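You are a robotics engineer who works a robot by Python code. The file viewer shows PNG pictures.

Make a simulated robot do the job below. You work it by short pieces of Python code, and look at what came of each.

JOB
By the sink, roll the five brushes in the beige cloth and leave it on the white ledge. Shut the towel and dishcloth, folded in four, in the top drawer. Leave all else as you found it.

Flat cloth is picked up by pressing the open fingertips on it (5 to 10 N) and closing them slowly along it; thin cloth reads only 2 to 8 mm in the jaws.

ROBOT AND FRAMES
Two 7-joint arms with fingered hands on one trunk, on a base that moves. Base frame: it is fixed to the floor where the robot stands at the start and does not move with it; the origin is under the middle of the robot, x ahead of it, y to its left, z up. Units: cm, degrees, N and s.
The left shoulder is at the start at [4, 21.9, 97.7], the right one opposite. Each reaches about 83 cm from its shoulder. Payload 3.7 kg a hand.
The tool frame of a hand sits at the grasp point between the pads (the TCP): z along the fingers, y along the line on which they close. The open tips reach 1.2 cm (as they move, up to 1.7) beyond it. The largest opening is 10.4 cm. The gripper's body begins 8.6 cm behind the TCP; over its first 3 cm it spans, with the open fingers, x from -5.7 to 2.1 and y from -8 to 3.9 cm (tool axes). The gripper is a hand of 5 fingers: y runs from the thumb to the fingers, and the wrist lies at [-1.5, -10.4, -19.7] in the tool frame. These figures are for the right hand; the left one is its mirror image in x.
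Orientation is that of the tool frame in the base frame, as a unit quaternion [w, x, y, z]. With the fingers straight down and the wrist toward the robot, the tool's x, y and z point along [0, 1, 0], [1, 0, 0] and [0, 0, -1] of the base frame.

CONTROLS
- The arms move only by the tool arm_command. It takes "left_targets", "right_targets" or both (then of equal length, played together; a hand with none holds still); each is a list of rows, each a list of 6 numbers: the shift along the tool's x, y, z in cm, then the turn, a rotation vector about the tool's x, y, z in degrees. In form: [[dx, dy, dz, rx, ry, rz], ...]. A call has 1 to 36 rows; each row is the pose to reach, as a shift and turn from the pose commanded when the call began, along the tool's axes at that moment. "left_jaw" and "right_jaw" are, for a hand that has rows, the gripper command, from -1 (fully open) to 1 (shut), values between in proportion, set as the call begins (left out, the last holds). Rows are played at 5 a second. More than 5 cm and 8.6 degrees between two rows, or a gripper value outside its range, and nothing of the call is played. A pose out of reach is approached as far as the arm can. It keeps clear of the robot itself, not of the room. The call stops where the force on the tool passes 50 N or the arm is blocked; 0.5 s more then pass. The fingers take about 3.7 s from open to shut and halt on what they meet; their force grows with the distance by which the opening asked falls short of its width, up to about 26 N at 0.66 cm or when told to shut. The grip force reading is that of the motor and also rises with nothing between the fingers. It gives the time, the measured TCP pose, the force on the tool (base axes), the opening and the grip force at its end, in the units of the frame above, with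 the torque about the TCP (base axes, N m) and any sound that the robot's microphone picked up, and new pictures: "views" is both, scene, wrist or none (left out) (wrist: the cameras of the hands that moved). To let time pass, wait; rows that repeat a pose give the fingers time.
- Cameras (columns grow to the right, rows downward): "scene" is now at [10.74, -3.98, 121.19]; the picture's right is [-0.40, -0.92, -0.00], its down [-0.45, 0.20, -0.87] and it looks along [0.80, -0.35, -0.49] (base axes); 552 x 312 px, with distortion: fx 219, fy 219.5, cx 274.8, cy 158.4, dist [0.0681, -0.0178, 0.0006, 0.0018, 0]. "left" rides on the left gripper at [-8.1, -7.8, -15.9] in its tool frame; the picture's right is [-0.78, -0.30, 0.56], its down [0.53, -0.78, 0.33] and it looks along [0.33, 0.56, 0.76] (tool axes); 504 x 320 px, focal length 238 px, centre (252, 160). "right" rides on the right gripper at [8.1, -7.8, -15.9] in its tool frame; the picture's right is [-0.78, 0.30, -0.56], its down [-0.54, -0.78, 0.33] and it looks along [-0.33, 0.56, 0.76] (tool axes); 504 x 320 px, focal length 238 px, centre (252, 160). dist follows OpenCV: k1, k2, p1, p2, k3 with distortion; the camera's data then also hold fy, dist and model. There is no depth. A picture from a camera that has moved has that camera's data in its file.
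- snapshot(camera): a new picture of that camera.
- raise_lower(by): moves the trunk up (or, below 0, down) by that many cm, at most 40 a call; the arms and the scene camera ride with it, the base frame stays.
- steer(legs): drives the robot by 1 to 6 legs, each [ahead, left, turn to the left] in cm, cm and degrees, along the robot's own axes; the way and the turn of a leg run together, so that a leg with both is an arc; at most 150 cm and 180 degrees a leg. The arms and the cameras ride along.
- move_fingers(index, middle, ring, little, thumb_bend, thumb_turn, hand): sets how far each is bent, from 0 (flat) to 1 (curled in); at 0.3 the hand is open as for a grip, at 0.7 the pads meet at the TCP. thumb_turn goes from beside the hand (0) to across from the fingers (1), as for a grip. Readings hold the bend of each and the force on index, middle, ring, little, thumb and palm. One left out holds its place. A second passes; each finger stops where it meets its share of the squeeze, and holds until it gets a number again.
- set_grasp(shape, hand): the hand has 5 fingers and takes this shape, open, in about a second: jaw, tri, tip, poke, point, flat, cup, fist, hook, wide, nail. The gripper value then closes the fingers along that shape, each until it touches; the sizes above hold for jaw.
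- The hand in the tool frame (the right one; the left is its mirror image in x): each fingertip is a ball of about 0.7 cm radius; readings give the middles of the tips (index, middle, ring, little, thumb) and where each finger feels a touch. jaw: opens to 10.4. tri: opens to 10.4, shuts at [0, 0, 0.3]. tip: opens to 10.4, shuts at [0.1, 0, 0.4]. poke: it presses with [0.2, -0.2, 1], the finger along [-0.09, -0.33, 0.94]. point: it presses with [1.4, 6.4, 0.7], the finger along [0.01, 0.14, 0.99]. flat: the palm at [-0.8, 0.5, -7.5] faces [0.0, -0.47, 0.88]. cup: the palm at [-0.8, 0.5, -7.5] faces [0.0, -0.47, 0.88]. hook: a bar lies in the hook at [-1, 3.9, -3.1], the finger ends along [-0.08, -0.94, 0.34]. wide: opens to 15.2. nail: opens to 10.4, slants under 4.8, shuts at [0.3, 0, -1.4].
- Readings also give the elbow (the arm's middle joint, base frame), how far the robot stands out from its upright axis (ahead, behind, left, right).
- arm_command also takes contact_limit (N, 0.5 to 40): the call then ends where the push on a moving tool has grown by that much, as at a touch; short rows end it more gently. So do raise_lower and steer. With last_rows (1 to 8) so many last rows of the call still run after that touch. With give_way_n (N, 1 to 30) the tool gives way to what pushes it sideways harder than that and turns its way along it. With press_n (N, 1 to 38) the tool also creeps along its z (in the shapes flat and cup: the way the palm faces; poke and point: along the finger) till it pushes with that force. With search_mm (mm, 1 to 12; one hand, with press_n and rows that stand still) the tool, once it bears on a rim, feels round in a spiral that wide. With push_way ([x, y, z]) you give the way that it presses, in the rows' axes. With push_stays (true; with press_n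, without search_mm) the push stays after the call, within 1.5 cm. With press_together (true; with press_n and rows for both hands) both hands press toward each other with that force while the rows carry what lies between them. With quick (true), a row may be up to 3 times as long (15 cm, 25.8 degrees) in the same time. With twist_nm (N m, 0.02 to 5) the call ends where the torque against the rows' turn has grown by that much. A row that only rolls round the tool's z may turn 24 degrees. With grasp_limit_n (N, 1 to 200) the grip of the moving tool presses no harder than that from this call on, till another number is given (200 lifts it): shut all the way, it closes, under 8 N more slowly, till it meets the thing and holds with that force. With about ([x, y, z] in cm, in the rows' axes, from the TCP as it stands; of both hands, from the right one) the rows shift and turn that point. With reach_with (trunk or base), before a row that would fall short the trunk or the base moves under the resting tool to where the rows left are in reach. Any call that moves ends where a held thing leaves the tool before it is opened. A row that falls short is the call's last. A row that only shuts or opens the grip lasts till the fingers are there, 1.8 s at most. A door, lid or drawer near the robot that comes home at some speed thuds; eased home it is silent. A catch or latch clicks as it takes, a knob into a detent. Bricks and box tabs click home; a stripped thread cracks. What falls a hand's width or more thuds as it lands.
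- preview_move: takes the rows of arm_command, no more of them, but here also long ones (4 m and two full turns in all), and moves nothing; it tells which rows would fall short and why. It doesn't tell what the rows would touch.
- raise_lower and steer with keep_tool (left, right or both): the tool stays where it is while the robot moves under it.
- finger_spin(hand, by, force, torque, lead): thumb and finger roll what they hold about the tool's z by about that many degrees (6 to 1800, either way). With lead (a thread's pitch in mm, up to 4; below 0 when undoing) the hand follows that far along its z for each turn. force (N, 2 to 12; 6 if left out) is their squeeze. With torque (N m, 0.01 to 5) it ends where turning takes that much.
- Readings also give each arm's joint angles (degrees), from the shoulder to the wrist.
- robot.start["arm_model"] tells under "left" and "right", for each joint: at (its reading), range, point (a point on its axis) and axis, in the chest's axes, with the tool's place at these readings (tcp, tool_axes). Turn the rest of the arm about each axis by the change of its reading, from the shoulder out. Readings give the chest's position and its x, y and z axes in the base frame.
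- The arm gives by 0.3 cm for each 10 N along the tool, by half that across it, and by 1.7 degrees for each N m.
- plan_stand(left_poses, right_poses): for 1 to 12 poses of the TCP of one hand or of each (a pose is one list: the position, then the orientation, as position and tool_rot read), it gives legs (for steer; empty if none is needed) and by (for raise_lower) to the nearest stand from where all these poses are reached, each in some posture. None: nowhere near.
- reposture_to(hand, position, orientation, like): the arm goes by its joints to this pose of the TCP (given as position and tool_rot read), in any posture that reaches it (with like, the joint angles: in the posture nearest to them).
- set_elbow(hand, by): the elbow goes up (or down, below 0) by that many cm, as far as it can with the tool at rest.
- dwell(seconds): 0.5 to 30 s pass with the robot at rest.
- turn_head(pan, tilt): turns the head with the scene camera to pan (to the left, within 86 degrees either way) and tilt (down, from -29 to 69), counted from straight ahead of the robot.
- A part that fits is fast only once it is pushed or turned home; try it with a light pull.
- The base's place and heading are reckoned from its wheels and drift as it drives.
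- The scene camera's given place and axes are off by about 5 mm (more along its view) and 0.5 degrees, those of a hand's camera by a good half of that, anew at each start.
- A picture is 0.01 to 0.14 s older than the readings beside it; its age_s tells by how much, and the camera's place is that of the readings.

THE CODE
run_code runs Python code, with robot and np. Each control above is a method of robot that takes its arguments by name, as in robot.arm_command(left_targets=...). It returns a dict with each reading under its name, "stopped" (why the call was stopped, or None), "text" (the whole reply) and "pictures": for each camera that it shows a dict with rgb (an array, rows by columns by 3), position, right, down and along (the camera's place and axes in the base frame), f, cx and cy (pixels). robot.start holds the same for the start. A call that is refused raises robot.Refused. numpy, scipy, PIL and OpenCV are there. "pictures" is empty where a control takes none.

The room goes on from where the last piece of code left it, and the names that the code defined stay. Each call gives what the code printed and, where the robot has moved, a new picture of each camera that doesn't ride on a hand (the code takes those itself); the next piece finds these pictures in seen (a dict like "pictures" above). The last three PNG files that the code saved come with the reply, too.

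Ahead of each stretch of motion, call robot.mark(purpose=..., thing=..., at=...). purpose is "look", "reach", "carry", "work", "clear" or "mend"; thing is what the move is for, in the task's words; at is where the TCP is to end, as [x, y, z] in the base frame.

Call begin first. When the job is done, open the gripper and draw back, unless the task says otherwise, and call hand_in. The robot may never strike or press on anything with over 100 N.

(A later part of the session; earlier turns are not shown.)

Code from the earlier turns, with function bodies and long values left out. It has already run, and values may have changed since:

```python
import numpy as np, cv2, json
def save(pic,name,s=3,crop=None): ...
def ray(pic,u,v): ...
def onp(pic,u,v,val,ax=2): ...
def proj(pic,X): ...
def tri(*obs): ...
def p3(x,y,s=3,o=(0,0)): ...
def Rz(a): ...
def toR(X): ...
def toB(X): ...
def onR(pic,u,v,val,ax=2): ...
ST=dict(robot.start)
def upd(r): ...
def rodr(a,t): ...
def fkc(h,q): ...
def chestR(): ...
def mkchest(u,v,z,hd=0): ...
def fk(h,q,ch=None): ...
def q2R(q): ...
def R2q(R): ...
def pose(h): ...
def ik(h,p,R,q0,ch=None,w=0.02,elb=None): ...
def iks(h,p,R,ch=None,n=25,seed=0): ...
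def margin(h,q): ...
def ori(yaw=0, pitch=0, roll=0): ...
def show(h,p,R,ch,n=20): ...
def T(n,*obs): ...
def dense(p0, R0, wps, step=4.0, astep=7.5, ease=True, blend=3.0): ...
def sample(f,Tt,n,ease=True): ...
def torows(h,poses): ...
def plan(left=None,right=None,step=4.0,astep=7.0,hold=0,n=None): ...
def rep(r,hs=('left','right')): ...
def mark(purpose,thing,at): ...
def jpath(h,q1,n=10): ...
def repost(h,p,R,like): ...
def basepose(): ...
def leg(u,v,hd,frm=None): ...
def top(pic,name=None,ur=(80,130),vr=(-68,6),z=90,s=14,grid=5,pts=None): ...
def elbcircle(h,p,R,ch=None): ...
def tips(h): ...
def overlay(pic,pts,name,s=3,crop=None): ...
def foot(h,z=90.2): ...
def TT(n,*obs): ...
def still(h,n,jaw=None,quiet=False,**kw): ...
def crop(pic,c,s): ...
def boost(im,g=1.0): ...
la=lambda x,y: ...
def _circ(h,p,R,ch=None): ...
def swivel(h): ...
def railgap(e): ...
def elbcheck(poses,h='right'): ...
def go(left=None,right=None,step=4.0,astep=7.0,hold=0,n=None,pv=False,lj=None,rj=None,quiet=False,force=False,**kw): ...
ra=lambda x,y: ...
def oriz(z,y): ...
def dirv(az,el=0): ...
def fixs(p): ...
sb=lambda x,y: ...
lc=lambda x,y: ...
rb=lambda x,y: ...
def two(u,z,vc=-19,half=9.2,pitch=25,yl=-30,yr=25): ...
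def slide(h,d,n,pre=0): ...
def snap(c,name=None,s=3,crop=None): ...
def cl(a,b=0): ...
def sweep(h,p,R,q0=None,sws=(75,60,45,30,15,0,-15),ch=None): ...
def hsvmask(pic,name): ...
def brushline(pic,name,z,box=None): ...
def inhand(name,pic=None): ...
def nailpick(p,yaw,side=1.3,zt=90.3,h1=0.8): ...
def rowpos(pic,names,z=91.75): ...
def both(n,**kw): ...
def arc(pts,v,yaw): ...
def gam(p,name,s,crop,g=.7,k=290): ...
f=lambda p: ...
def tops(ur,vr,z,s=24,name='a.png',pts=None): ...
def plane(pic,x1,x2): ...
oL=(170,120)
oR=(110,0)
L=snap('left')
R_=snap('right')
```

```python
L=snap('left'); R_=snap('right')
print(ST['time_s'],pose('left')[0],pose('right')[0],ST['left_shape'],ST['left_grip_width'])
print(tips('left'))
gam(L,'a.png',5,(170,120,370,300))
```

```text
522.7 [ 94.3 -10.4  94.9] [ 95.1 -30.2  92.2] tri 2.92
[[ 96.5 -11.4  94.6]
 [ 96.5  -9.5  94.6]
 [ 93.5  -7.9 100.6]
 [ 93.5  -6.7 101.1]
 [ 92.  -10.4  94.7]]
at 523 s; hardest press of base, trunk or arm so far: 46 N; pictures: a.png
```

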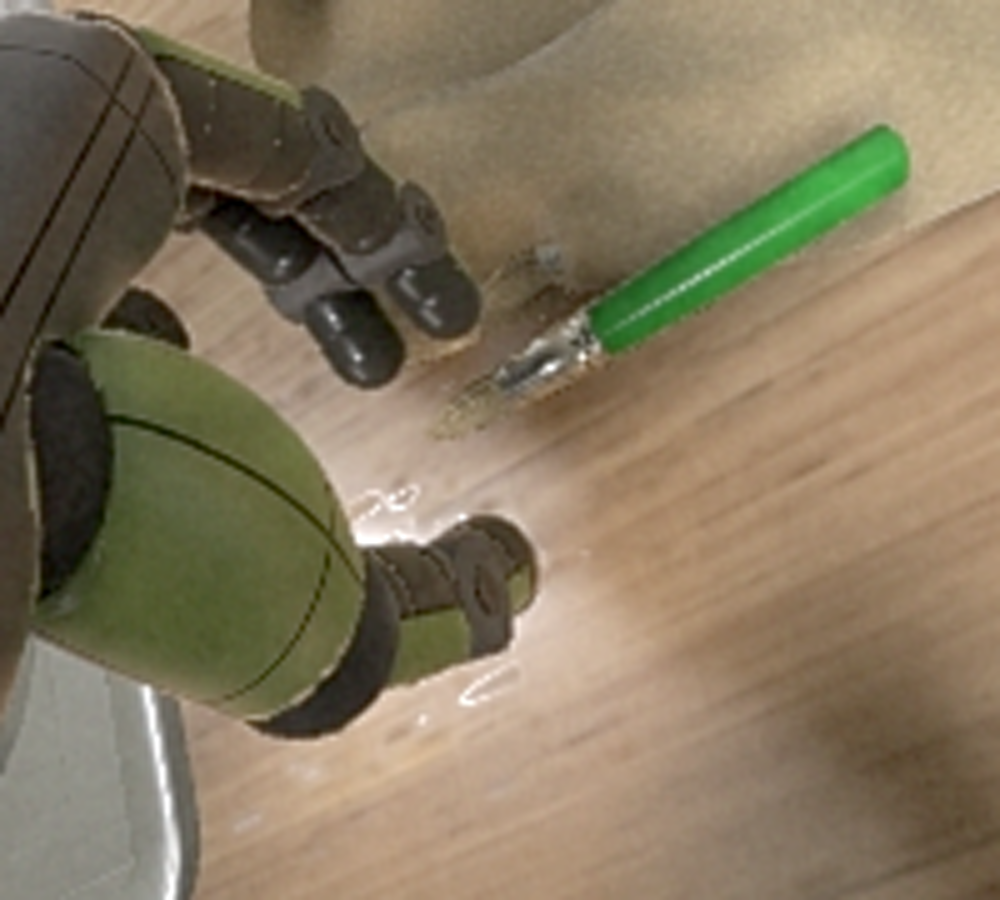

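```python
mark('mend','green brush',(92.3,-13.6,92.1))
r=go(left=[((94.15,-10.5,92.7),ori(0,0),0.8),((93.3,-10.7,92.35),ori(5,0),0.8),((91.5,-11.3,92.25),ori(18,0),1.0),((92.2,-13.7,92.15),ori(22,0),1.0)],contact_limit=3.0)
print(tips('left'))
L=snap('left'); R_=snap('right')
gam(L,'a.png',5,(170,120,370,300)); gam(R_,'b.png',5,(80,0,300,140))
```

```text
t 525.5 stopped: stopped in row 7 (left hand): the force on the tool changed by as much as was asked; the commanded pose now lies on the row's line, as far along as the tool got
  left [ 92.6 -10.8  92.4] z [0.0, 0.0, -1.0] yaw 10 F [-1.1  0.6 -0.4] w 3.0 gf 0.0 ff [0.0, 0.0, 0.1, 0.1, 0.0, 0.1] elb [ 82.8  18.3 113.5] q [ 75. -13. -93.  82.  39. -98. 104.]
[[ 94.9 -11.2  92. ]
 [ 94.6  -9.5  92. ]
 [ 91.4  -8.5  98. ]
 [ 91.1  -7.3  98.5]
 [ 90.3 -11.3  92.1]]
at 526 s; hardest press of base, trunk or arm so far: 46 N; pictures: scene, a.png, b.png
```

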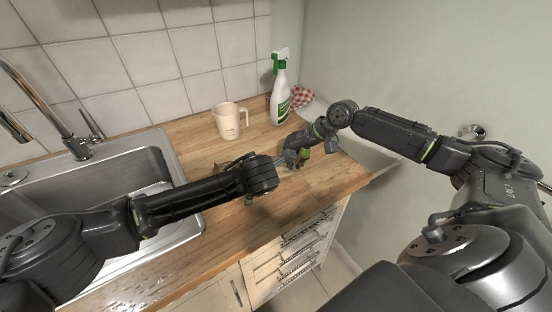

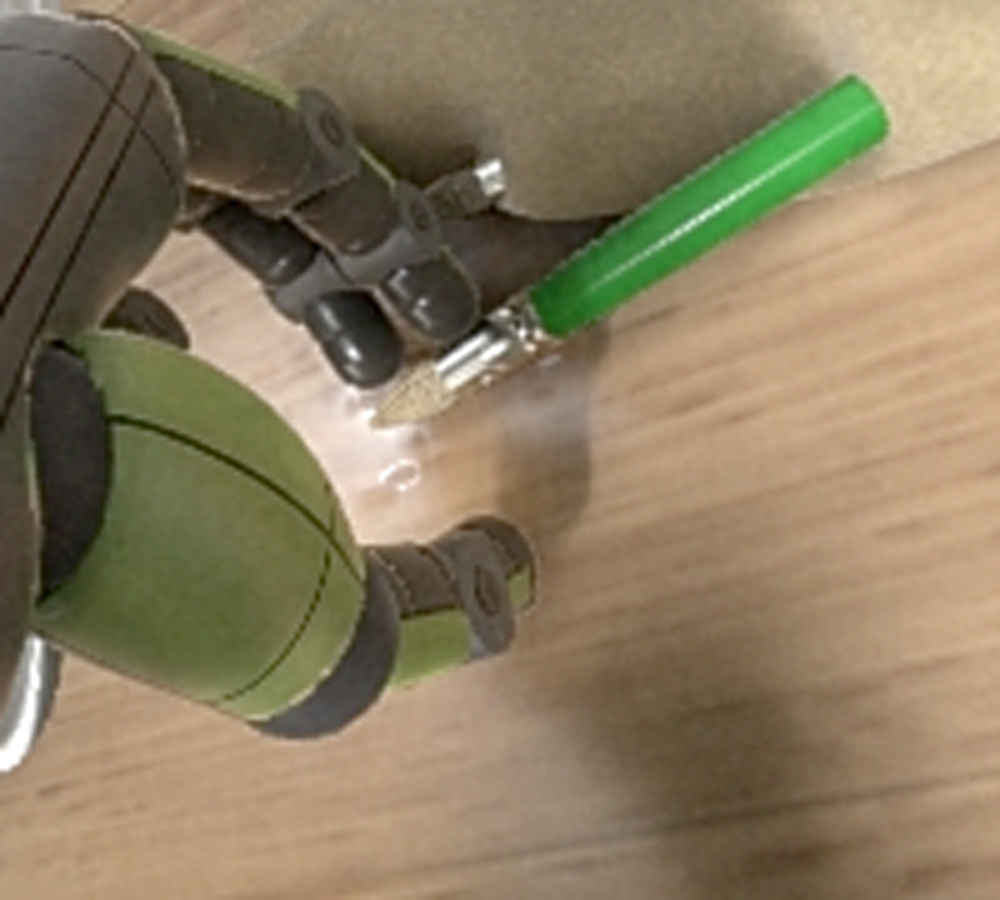

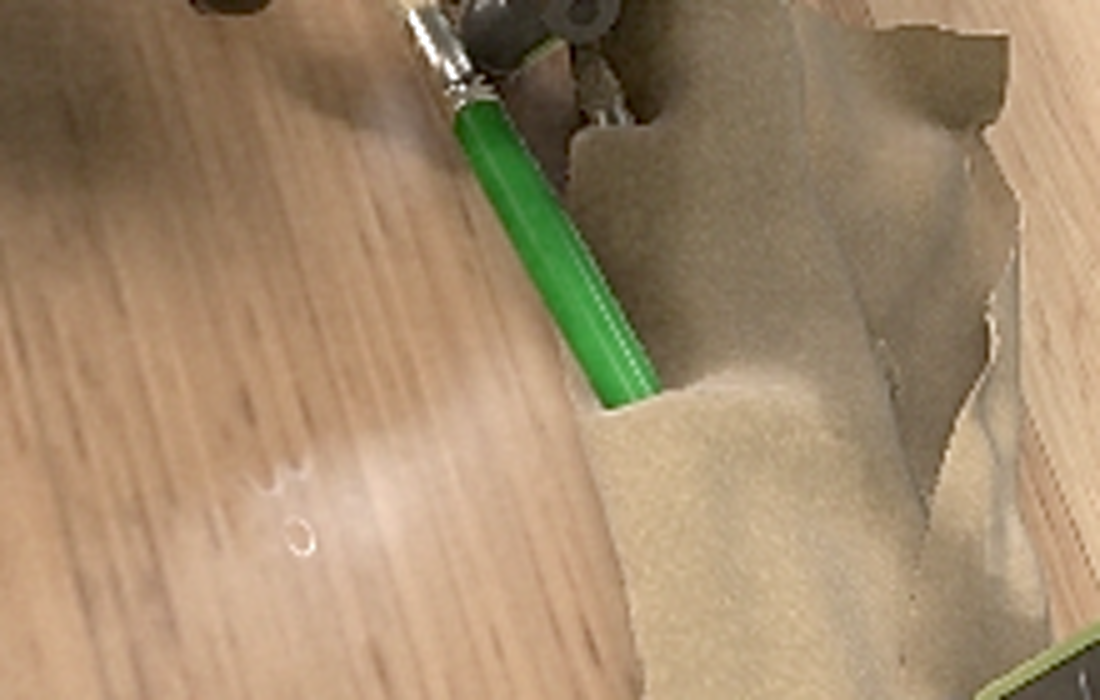

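```python
oL=(170,120);oR=(80,0)
j=TT('junction',(L,*p3(545,310,5,oL)),(R_,*p3(478,103,5,oR)))
h=TT('hole',(L,*p3(870,103,5,oL)),(R_,*p3(635,400,5,oR)))
TT('2nd ferr',(L,*p3(490,177,5,oL)),(R_,*p3(612,118,5,oR)))
d=(j-h)/np.linalg.norm(j-h); print(d,np.degrees(np.arctan2(-d[0],d[1])))
print(robot.start['arm_model']['left']['range']); print(robot.start['arm_model']['right']['range'])
go(left=[((92.7,-13.4,92.1),ori(12,0))],pv=True)
go(left=[((92.7,-13.4,92.1),ori(12,0)),((90.5,-4,93),ori(10,0))],pv=True)
```

```text
junction [ 93.6 -13.5  92.7] [0.14, 0.14]
hole [ 95.1 -18.9  92.1] [0.17, 0.17]
2nd ferr [ 96.5 -13.   92.4] [0.2, 0.2]
[-0.3  1.   0.1] 14.815503566285397
[[-66.0, 170.0], [-23.0, 147.0], [-147.0, 147.0], [2.0, 144.0], [-164.0, 164.0], [-115.0, 115.0], [-172.0, 172.0]]
[[-66.0, 170.0], [-23.0, 147.0], [-147.0, 147.0], [2.0, 144.0], [-164.0, 164.0], [-115.0, 115.0], [-172.0, 172.0]]
1 rows: every row is in reach
5 rows: every row is in reach
at 526 s; hardest press of base, trunk or arm so far: 46 N; pictures: scene
```

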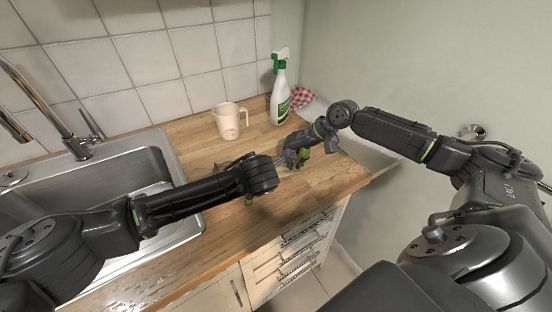

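```python
mark('mend','green brush',(93.4,-13.3,92.1))
r=go(left=[((92.45,-13.5,92.1),ori(14,0),0.8)],quiet=True)
r=upd(robot.arm_command(left_targets=slide('left',(0.9,0.22,0),4)+[slide('left',(0.9,0.22,0),1)[0]]*3,left_jaw=1,grasp_limit_n=7)); rep(r,['left'])
print(tips('left'))
L=snap('left'); R_=snap('right')
gam(L,'a.png',5,(170,120,370,300)); gam(R_,'b.png',5,(80,0,300,140))
```

```text
t 528.9 stopped: None
  left [ 93.4 -13.3  92.1] z [0.0, -0.0, -1.0] yaw 14 F [-1.   0.   0.5] w 0.66 gf 7.0 ff [2.9, 2.8, 0.0, 0.1, 5.4, 0.0] elb [ 81.6  15.3 113.4] q [ 74. -19. -92.  72.  38. -98. 104.]
[[ 94.7 -14.   91.8]
 [ 94.1 -12.2  91.7]
 [ 92.  -11.1  98.3]
 [ 91.7 -10.1  98.8]
 [ 92.5 -13.6  91.8]]
at 529 s; hardest press of base, trunk or arm so far: 46 N; pictures: scene, a.png, b.png
```

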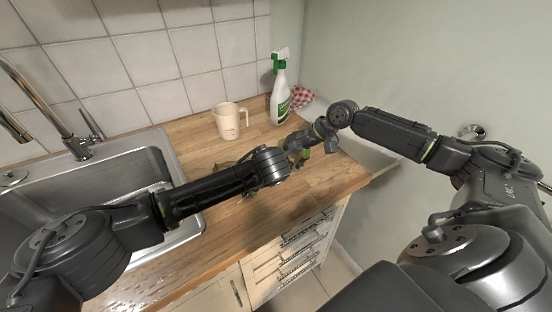

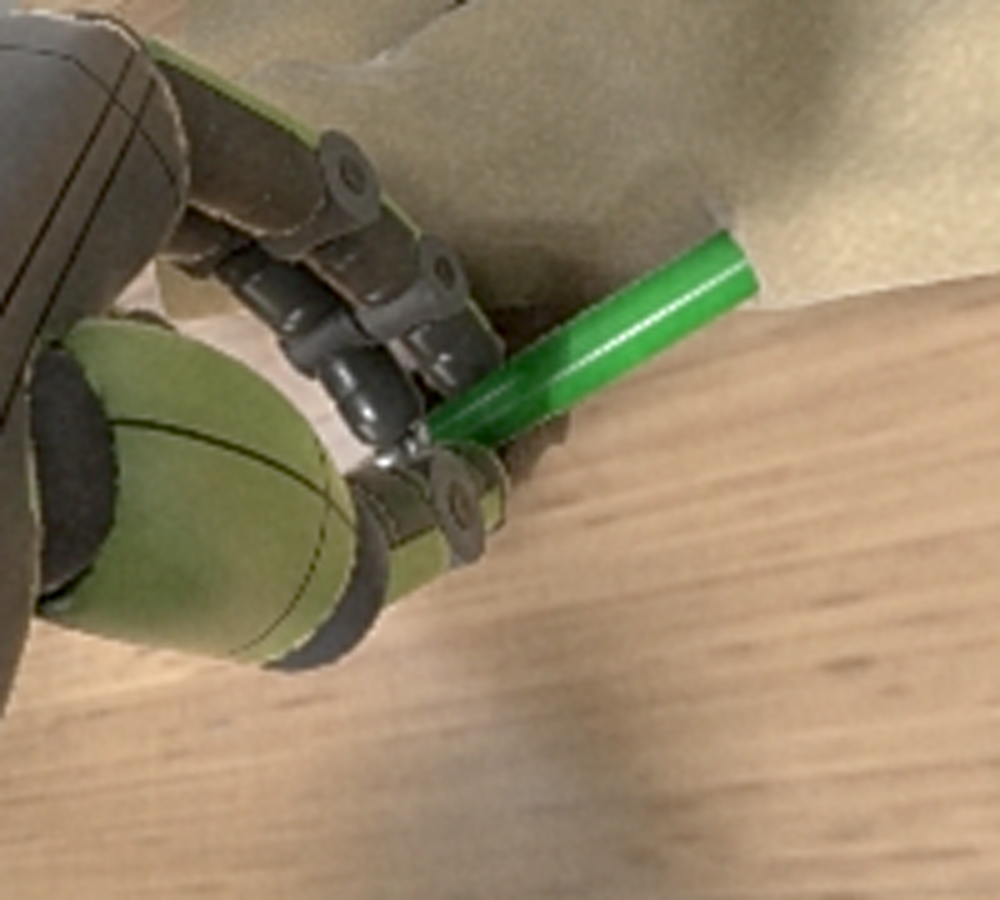

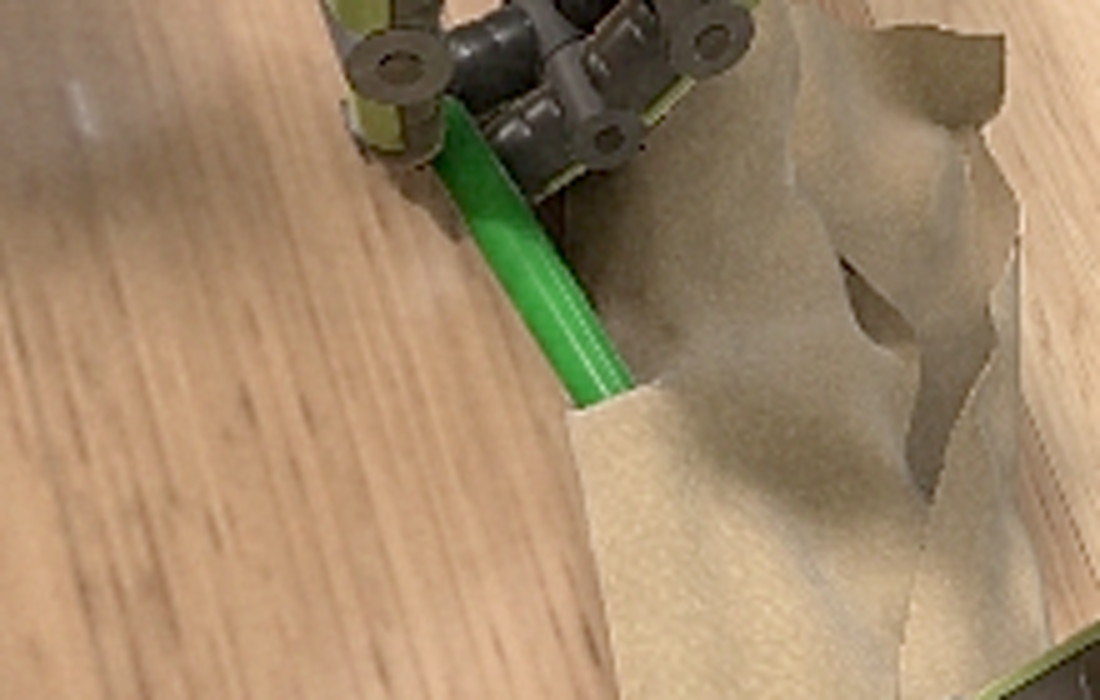

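```python
mark('mend','green brush',(91.0,-3.8,92.5))
r=go(left=[((92.6,-10.3,92.3),ori(14,0),0.7),((91.0,-3.8,92.5),ori(13,0),1.0)])
rep(r,['right'])
L=snap('left','a.png',2); R_=snap('right','b.png',2)
```

```text
t 532.2 stopped: None
  left [91.  -3.8 92.5] z [0.0, -0.0, -1.0] yaw 13 F [-1.2  0.6 -0.7] w 0.64 gf 6.7 ff [2.3, 2.7, 0.0, 0.0, 4.9, 0.0] elb [ 84.   24.7 113. ] q [  74.   -2.  -93.   99.   40. -104.  110.]
t 532.2 stopped: None
  right [ 95.1 -30.1  92.2] z [0.0, 0.0, -1.0] yaw 45 F [ 0.1 -0.4  0.5] w 0.7 gf 0.0 ff [0.1, 0.0, 0.1, 0.0, 0.0, 0.1] elb [ 60.  -45.8 112.2] q [ 26.  71. -29. 100.  91. -58. -32.]
at 532 s; hardest press of base, trunk or arm so far: 46 N; pictures: scene, a.png, b.png
```

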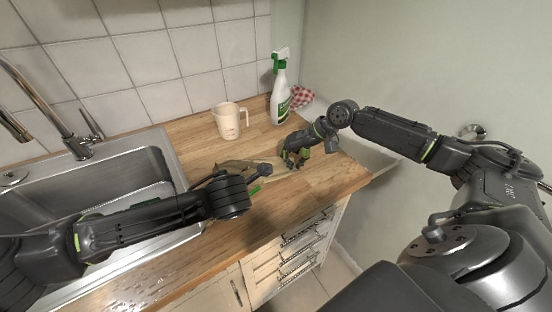

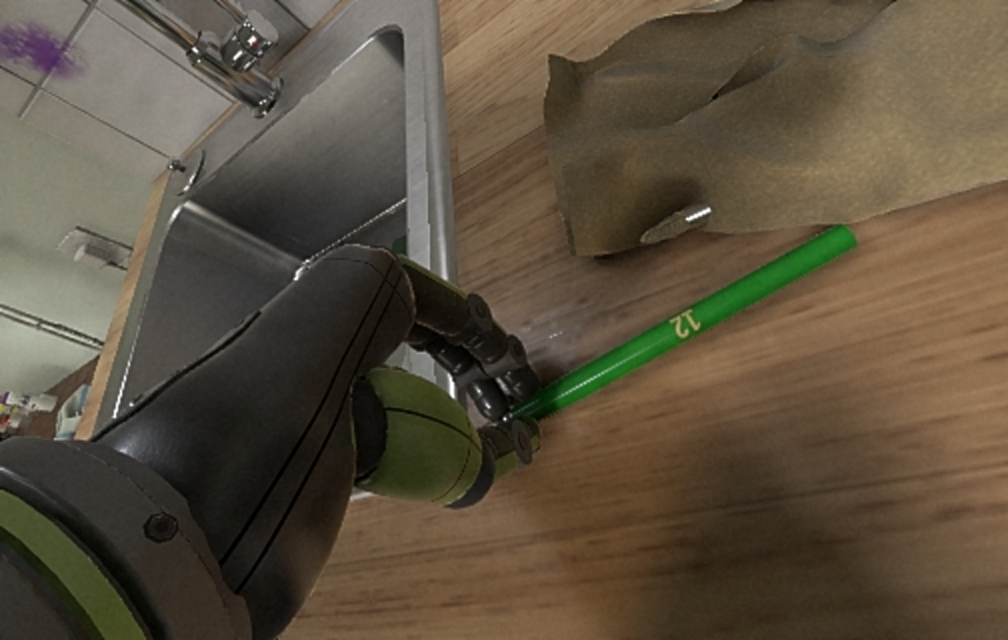

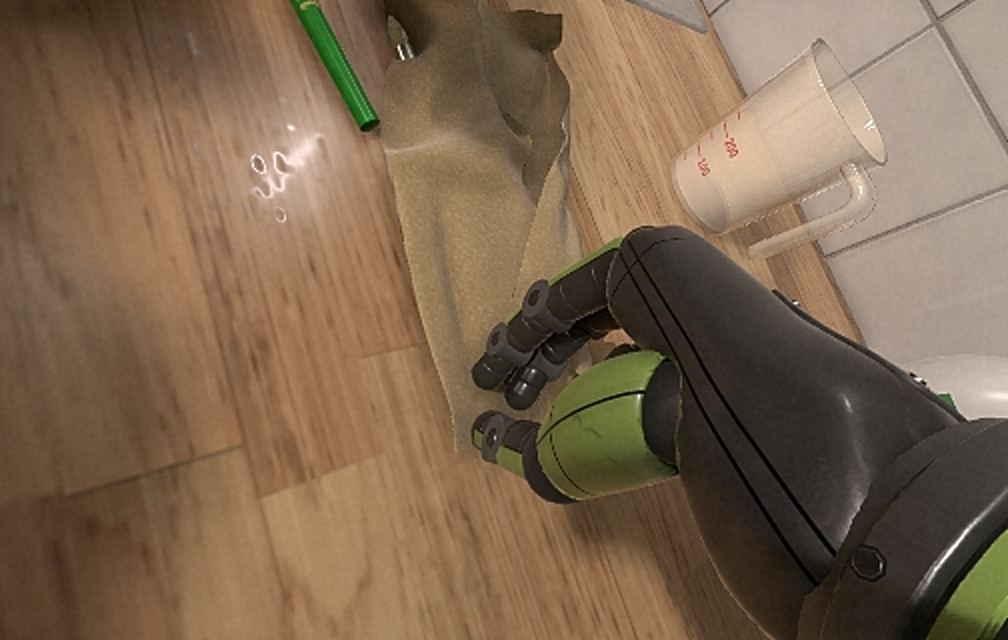

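```python
mark('mend','beige cloth',(98,-30,97))
r=go(left=[((91.5,-2,95),ori(10,0)),((96,4,100),ori(0,0))],right=[((95.3,-30.1,95),ori(42,0)),((98,-30.5,98),ori(25,0))],rj=0.17,hold=2)
L=snap('left'); R_=snap('right'); S=snap('scene')
gam(R_,'a.png',3,(60,0,420,300)); gam(L,'b.png',4,(250,0,504,200))
tops((88,114),(-36,-3),92.0,s=22,name='c.png')
```

```text
t 533.5 stopped: stopped in row 6 (left hand): the held thing left the tool; the commanded pose is now the measured one
  left [ 96.    3.9 100. ] z [-0.0, 0.0, -1.0] yaw 0 F [-1.4  0.4 -0.9] w 0.0 gf 1.6 ff [0.1, 0.0, 0.0, 0.1, 0.1, 0.1] elb [ 84.2  34.9 118.1] q [ 83.  17. -86. 109.  47. -94.  89.]
  right [ 98.  -30.5  98.1] z [0.0, 0.0, -1.0] yaw 25 F [-0.1 -0.1 -0.2] w 4.2 gf 0.0 ff [0.0, 0.0, 0.1, 0.0, 0.1, 0.0] elb [ 61.5 -45.7 113.1] q [ 34.  70. -29. 104.  77. -64.  -2.]
at 534 s; hardest press of base, trunk or arm so far: 46 N; pictures: scene, a.png, b.png, c.png
```

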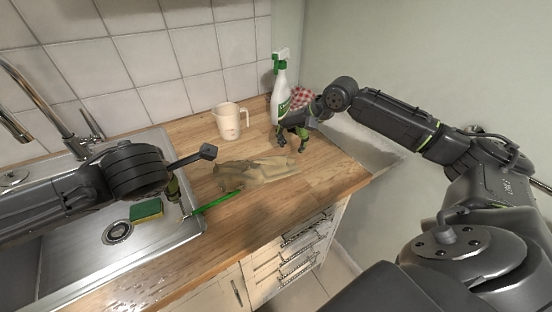

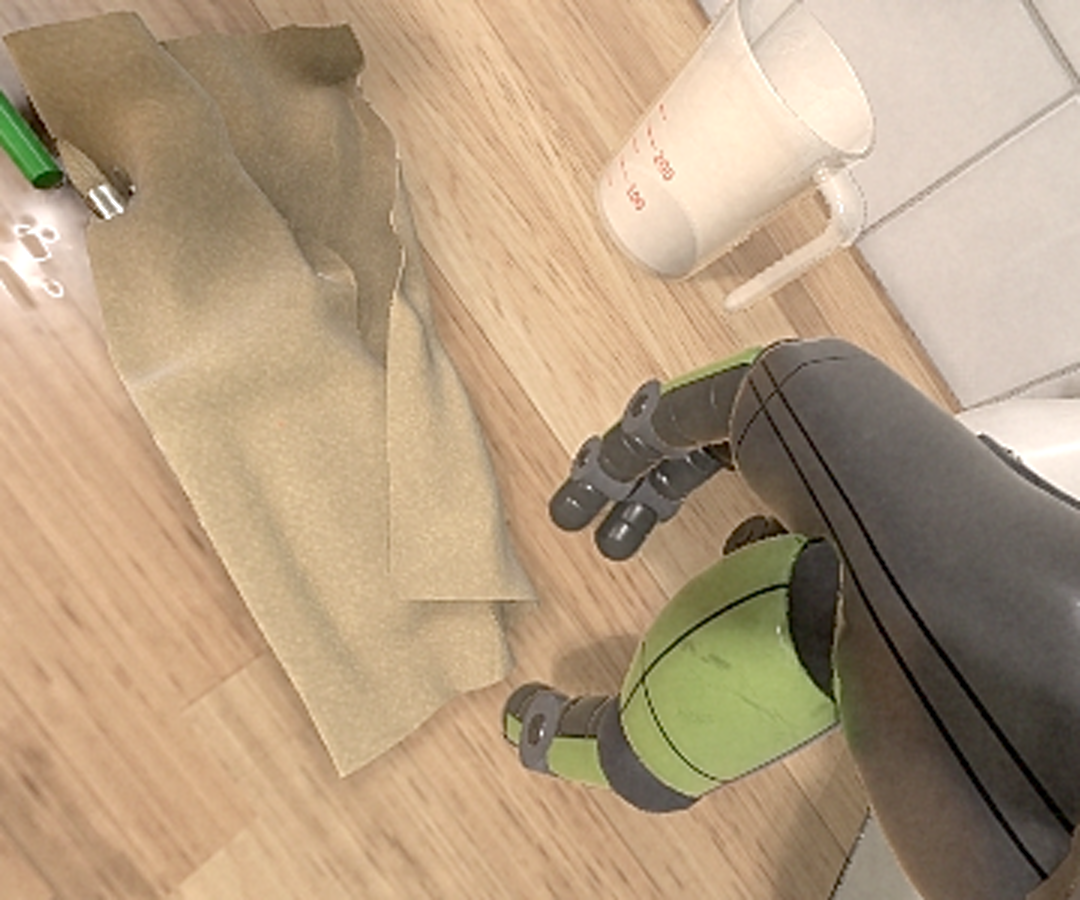

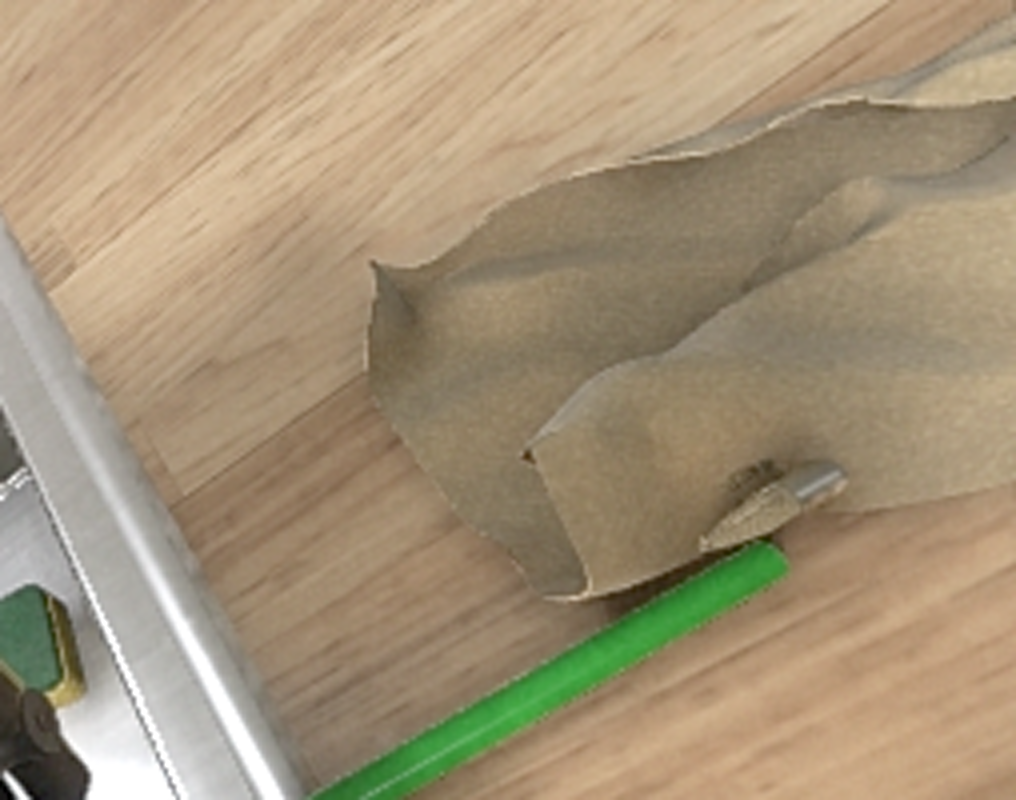

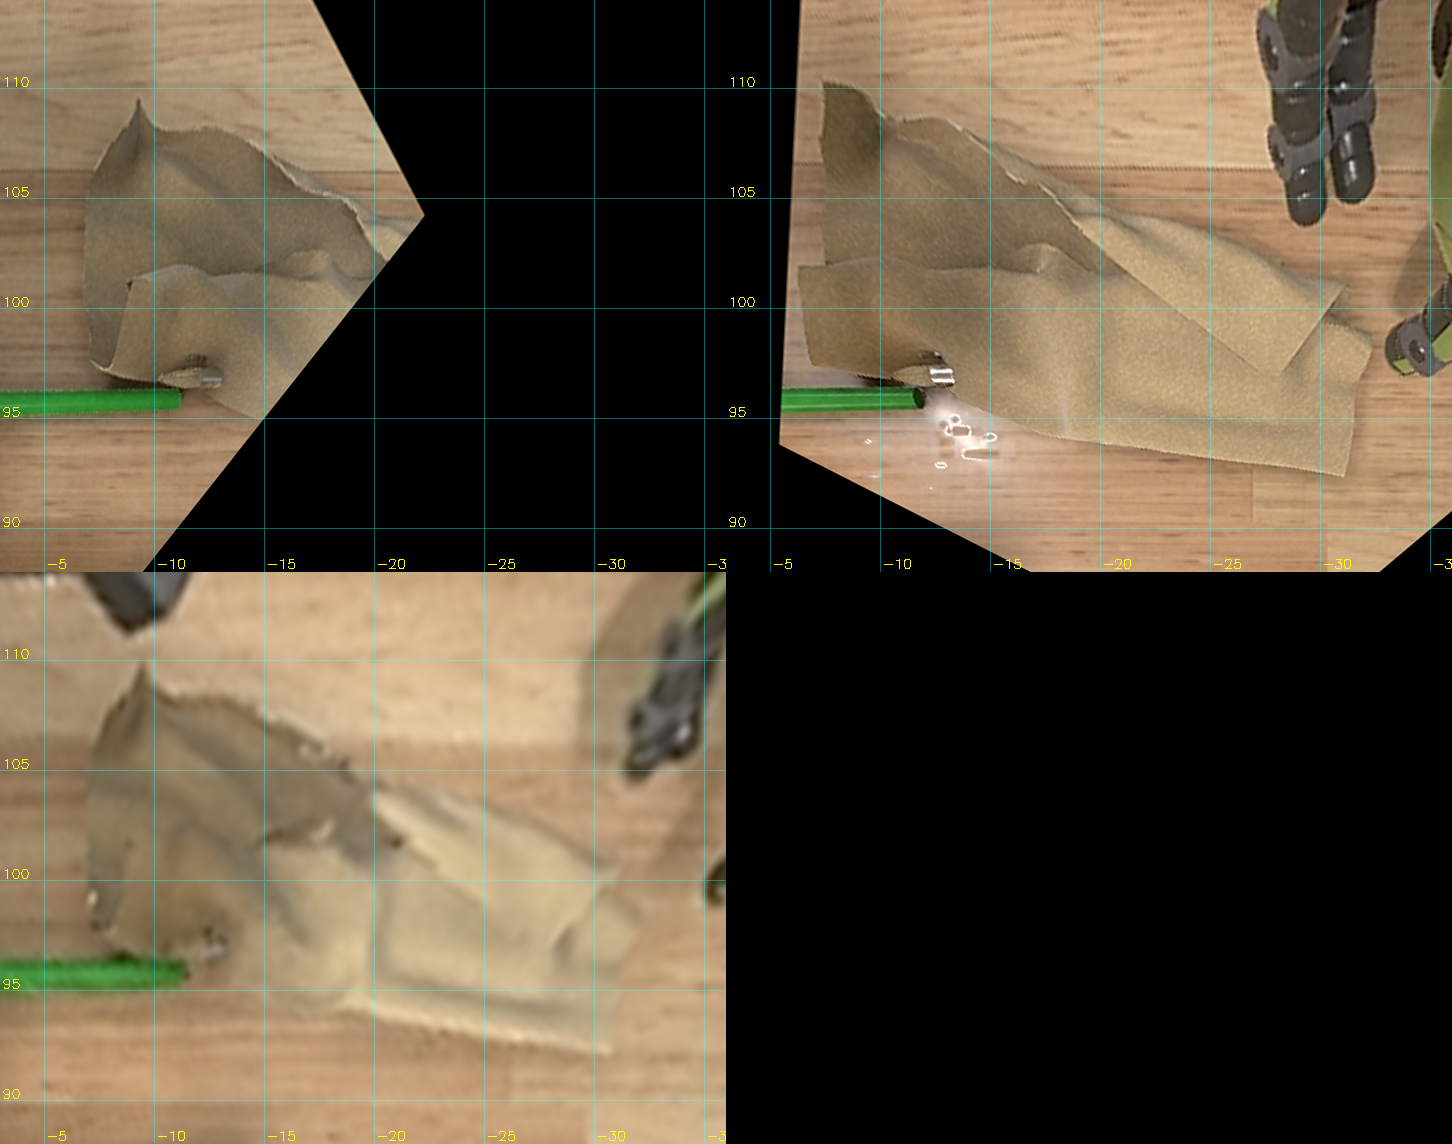

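```python
mark('mend','beige cloth',(100.2,-26.8,92.5))
r=go(right=[((100.2,-26.8,95.0),ori(52,0)),((100.2,-26.8,93.9),ori(52,0),1.0)],rj=0.33,hold=1)
print(tips('right'))
R_=snap('right'); L=snap('left')
overlay(R_,[ [t[0],t[1],92.2] for t in tips('right')[[0,1,4]]],'a.png',4,(130,60,380,280))
```

```text
t 535.3 stopped: None
  right [100.2 -26.9  93.9] z [0.0, 0.0, -1.0] yaw 52 F [-0.2 -0.   0.1] w 3.52 gf 0.1 ff [0.0, 0.1, 0.0, 0.0, 0.0, 0.1] elb [ 66.4 -42.3 109.1] q [ 40.  58. -33.  89.  87. -71. -37.]
[[100.9 -24.4  93.5]
 [102.3 -25.5  93.5]
 [101.7 -29.   99.5]
 [102.6 -29.8 100.2]
 [ 98.5 -28.9  93.6]]
at 535 s; hardest press of base, trunk or arm so far: 46 N; pictures: scene, a.png
```

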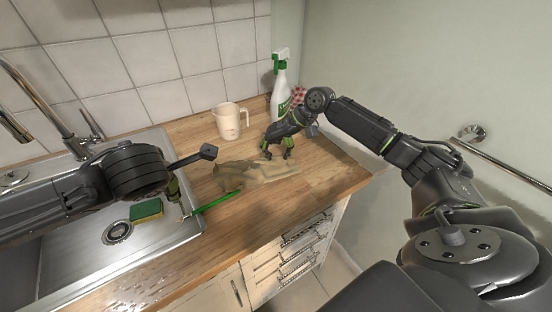

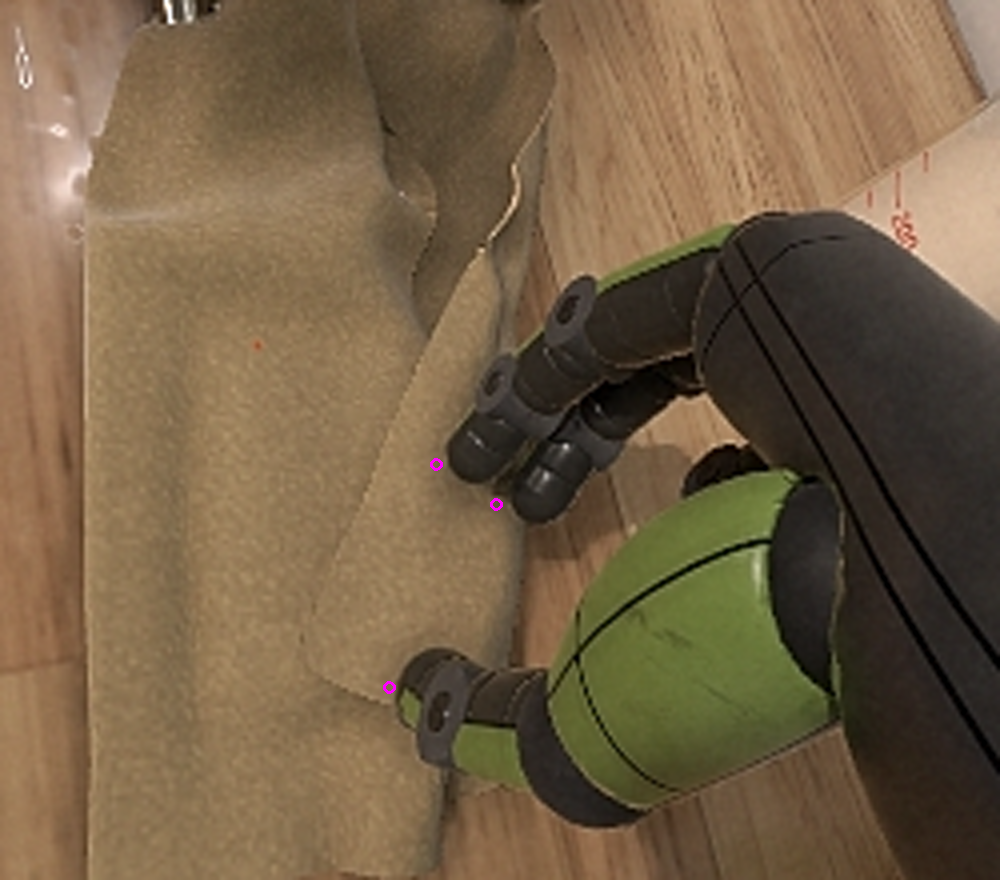

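```python
print(ST['time_s'], pose('right')[0])
mark('mend','beige cloth',(100.3,-26.2,92.6))
r=go(right=[((100.3,-26.2,93.4),ori(52,0),0.6),((100.3,-26.2,92.2),ori(52,0),0.4)],contact_limit=2.5)
r=still('right',2,press_n=4.5,quiet=True)
print(pose('right')[0],ST['right_finger forces'])
r=still('right',7,jaw=1,grasp_limit_n=9,press_n=4.5)
R_=snap('right'); gam(R_,'a.png',4,(130,60,380,280))
```

```text
535.3 [100.2 -26.9  93.9]
t 536.8 stopped: stopped in row 5 (right hand): the force on the tool changed by as much as was asked; the commanded pose now lies on the row's line, as far along as the tool got
  right [100.4 -26.1  93.1] z [-0.01, -0.0, -1.0] yaw 52 F [-0.1  0.1  1.3] w 3.54 gf 0.1 ff [0.0, 0.0, 0.1, 0.0, 0.0, 0.0] elb [ 66.7 -42.  108.7] q [ 40.  56. -34.  89.  86. -70. -36.]
[100.3 -26.2  93.1] [0.0, 0.0, 0.0, 0.0, 0.0, 0.0]
t 540.9 stopped: None
  right [100.4 -26.2  93.3] z [-0.0, 0.0, -1.0] yaw 52 F [-0.2  0.6  4.5] w 0.0 gf 9.0 ff [0.0, 0.1, 0.1, 0.1, 0.0, 0.1] elb [ 66.7 -42.  108.7] q [ 40.  56. -34.  89.  86. -70. -37.]
at 541 s; hardest press of base, trunk or arm so far: 46 N; pictures: scene, a.png
```

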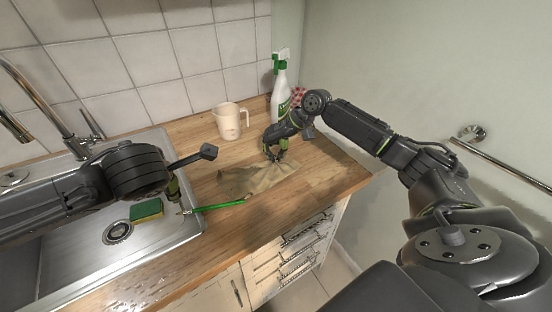

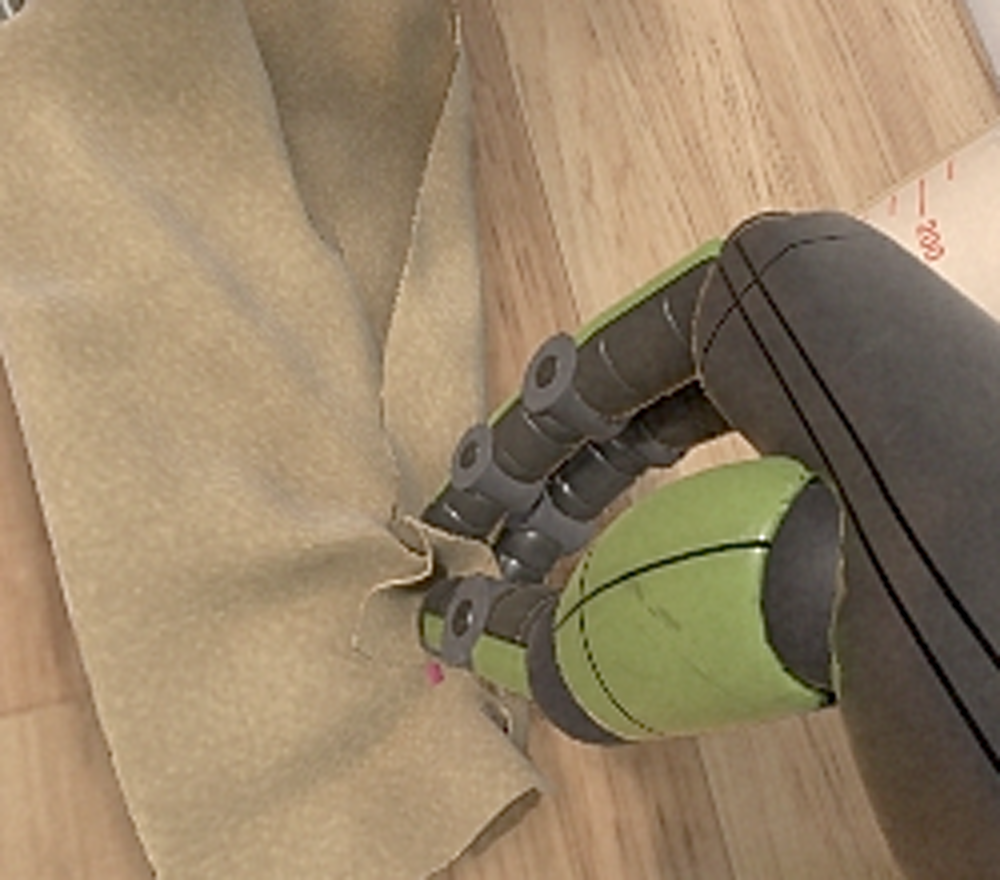

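```python
mark('mend','beige cloth',(100.9,-26.4,95.5))
r=go(right=[((100.9,-26.4,95.5),ori(50,0),0.6)])
print(tips('right'))
R_=snap('right'); L=snap('left'); S=snap('scene')
gam(R_,'a.png',3,(60,0,420,320)); gam(S,'b.png',8,(170,130,320,230))
tops((86,112),(-36,6),92.0,s=18,name='c.png')
```

```text
t 542.3 stopped: None
  right [100.9 -26.4  95.2] z [0.01, -0.01, -1.0] yaw 50 F [ 0.1  0.2 -0.4] w 0.0 gf 4.4 ff [0.0, 0.1, 0.0, 0.1, 0.0, 0.1] elb [ 67.1 -42.1 109.4] q [ 42.  57. -33.  90.  85. -72. -33.]
[[100.6 -25.4  94.8]
 [101.7 -26.8  94.8]
 [102.4 -28.4 101.6]
 [103.2 -29.2 102.1]
 [100.2 -27.2  94.8]]
at 542 s; hardest press of base, trunk or arm so far: 46 N; pictures: scene, a.png, b.png, c.png
```

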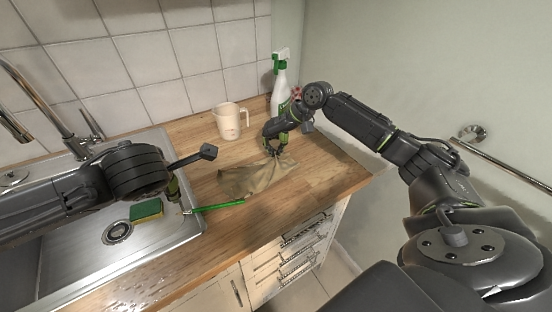

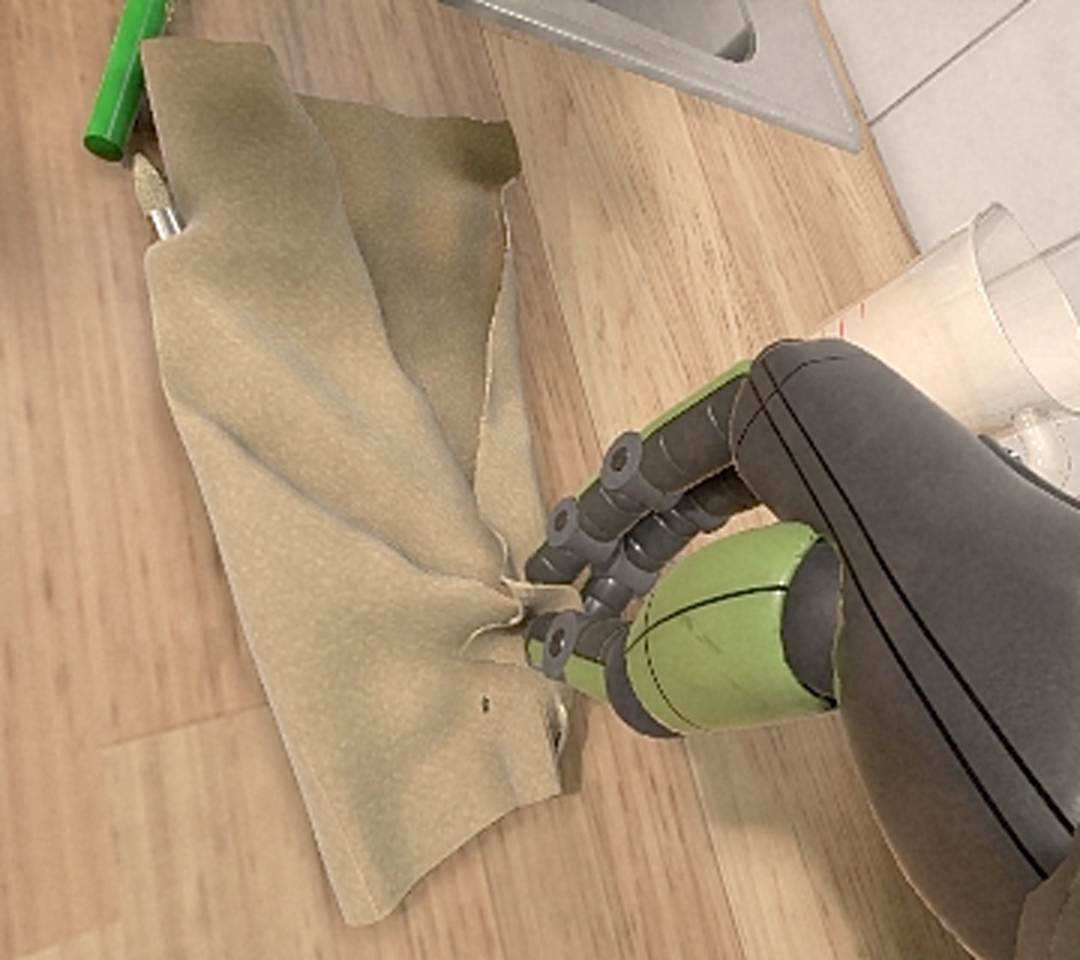

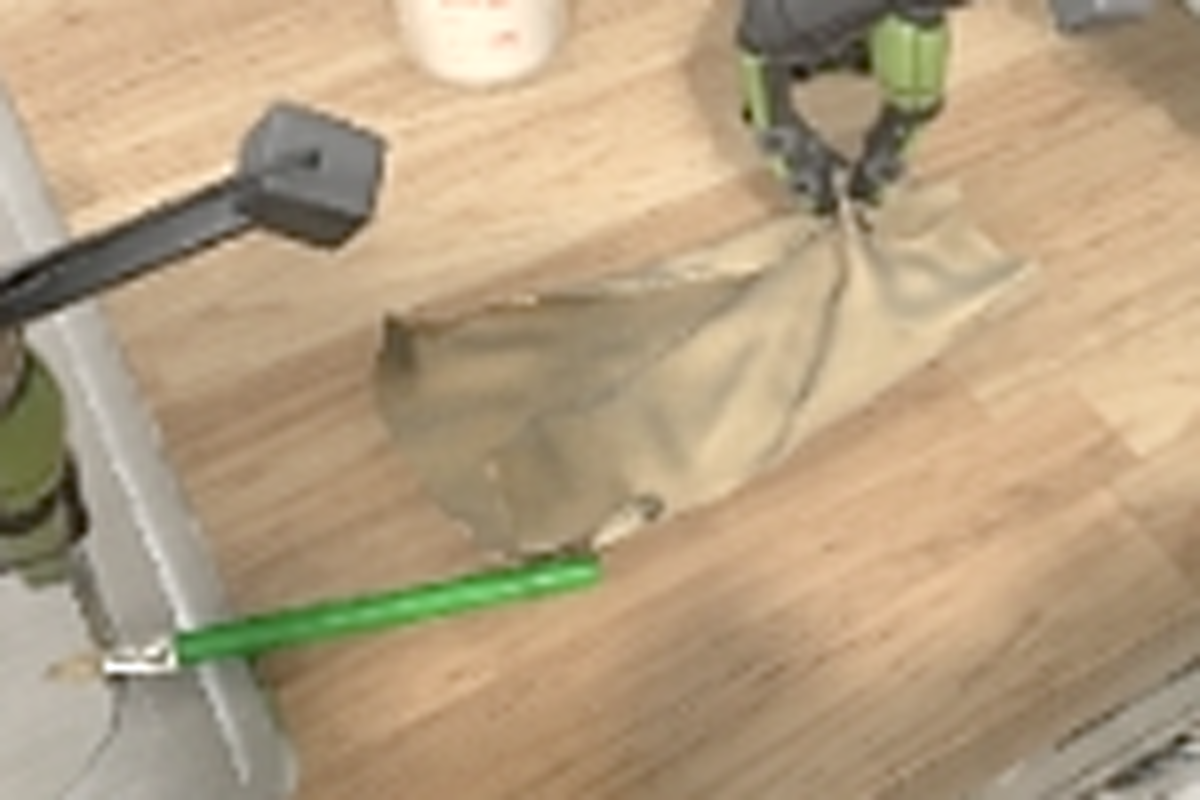

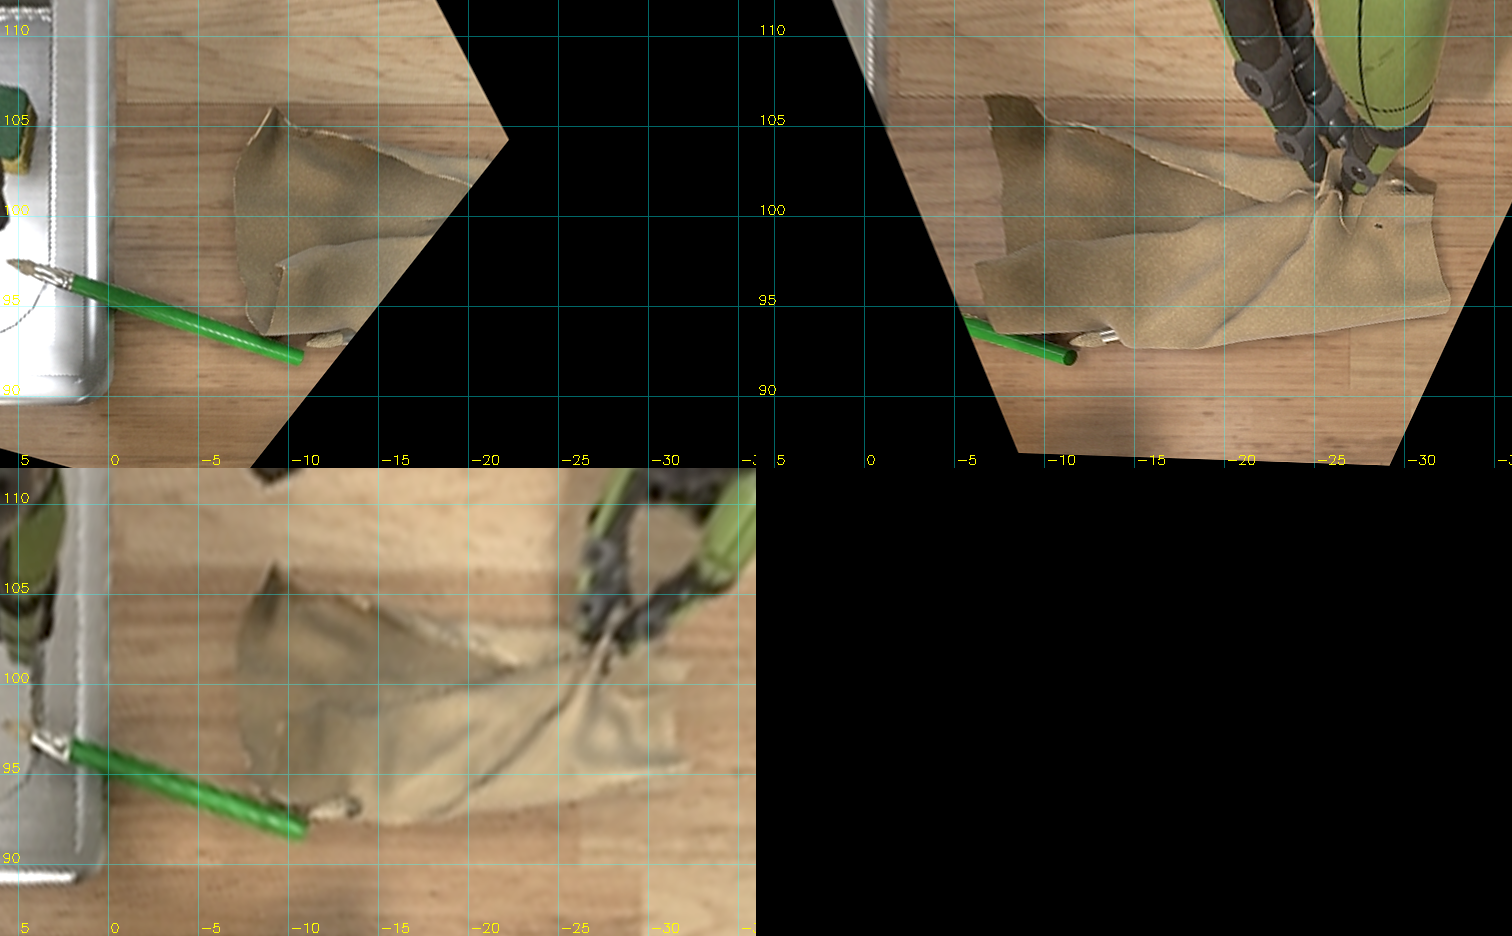

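```python
mark('mend','beige cloth',(104.5,-27,96))
r=go(right=[((102.3,-26.6,96.0),ori(45,0),0.8)],quiet=True)
r=go(right=[((102.6,-26.7,96.0),ori(45,0),0.3)],rj=0.45,n=4,quiet=True)
R_=snap('right'); gam(R_,'a.png',3,(60,0,420,320))
print(tips('right'))
S=snap('scene'); gam(S,'b.png',8,(170,130,320,230))
```

```text
[[103.4 -24.7  95.5]
 [104.7 -25.7  95.6]
 [103.9 -28.9 101.6]
 [104.6 -29.9 102.2]
 [101.  -28.4  95.6]]
at 545 s; hardest press of base, trunk or arm so far: 46 N; pictures: scene, a.png, b.png
```

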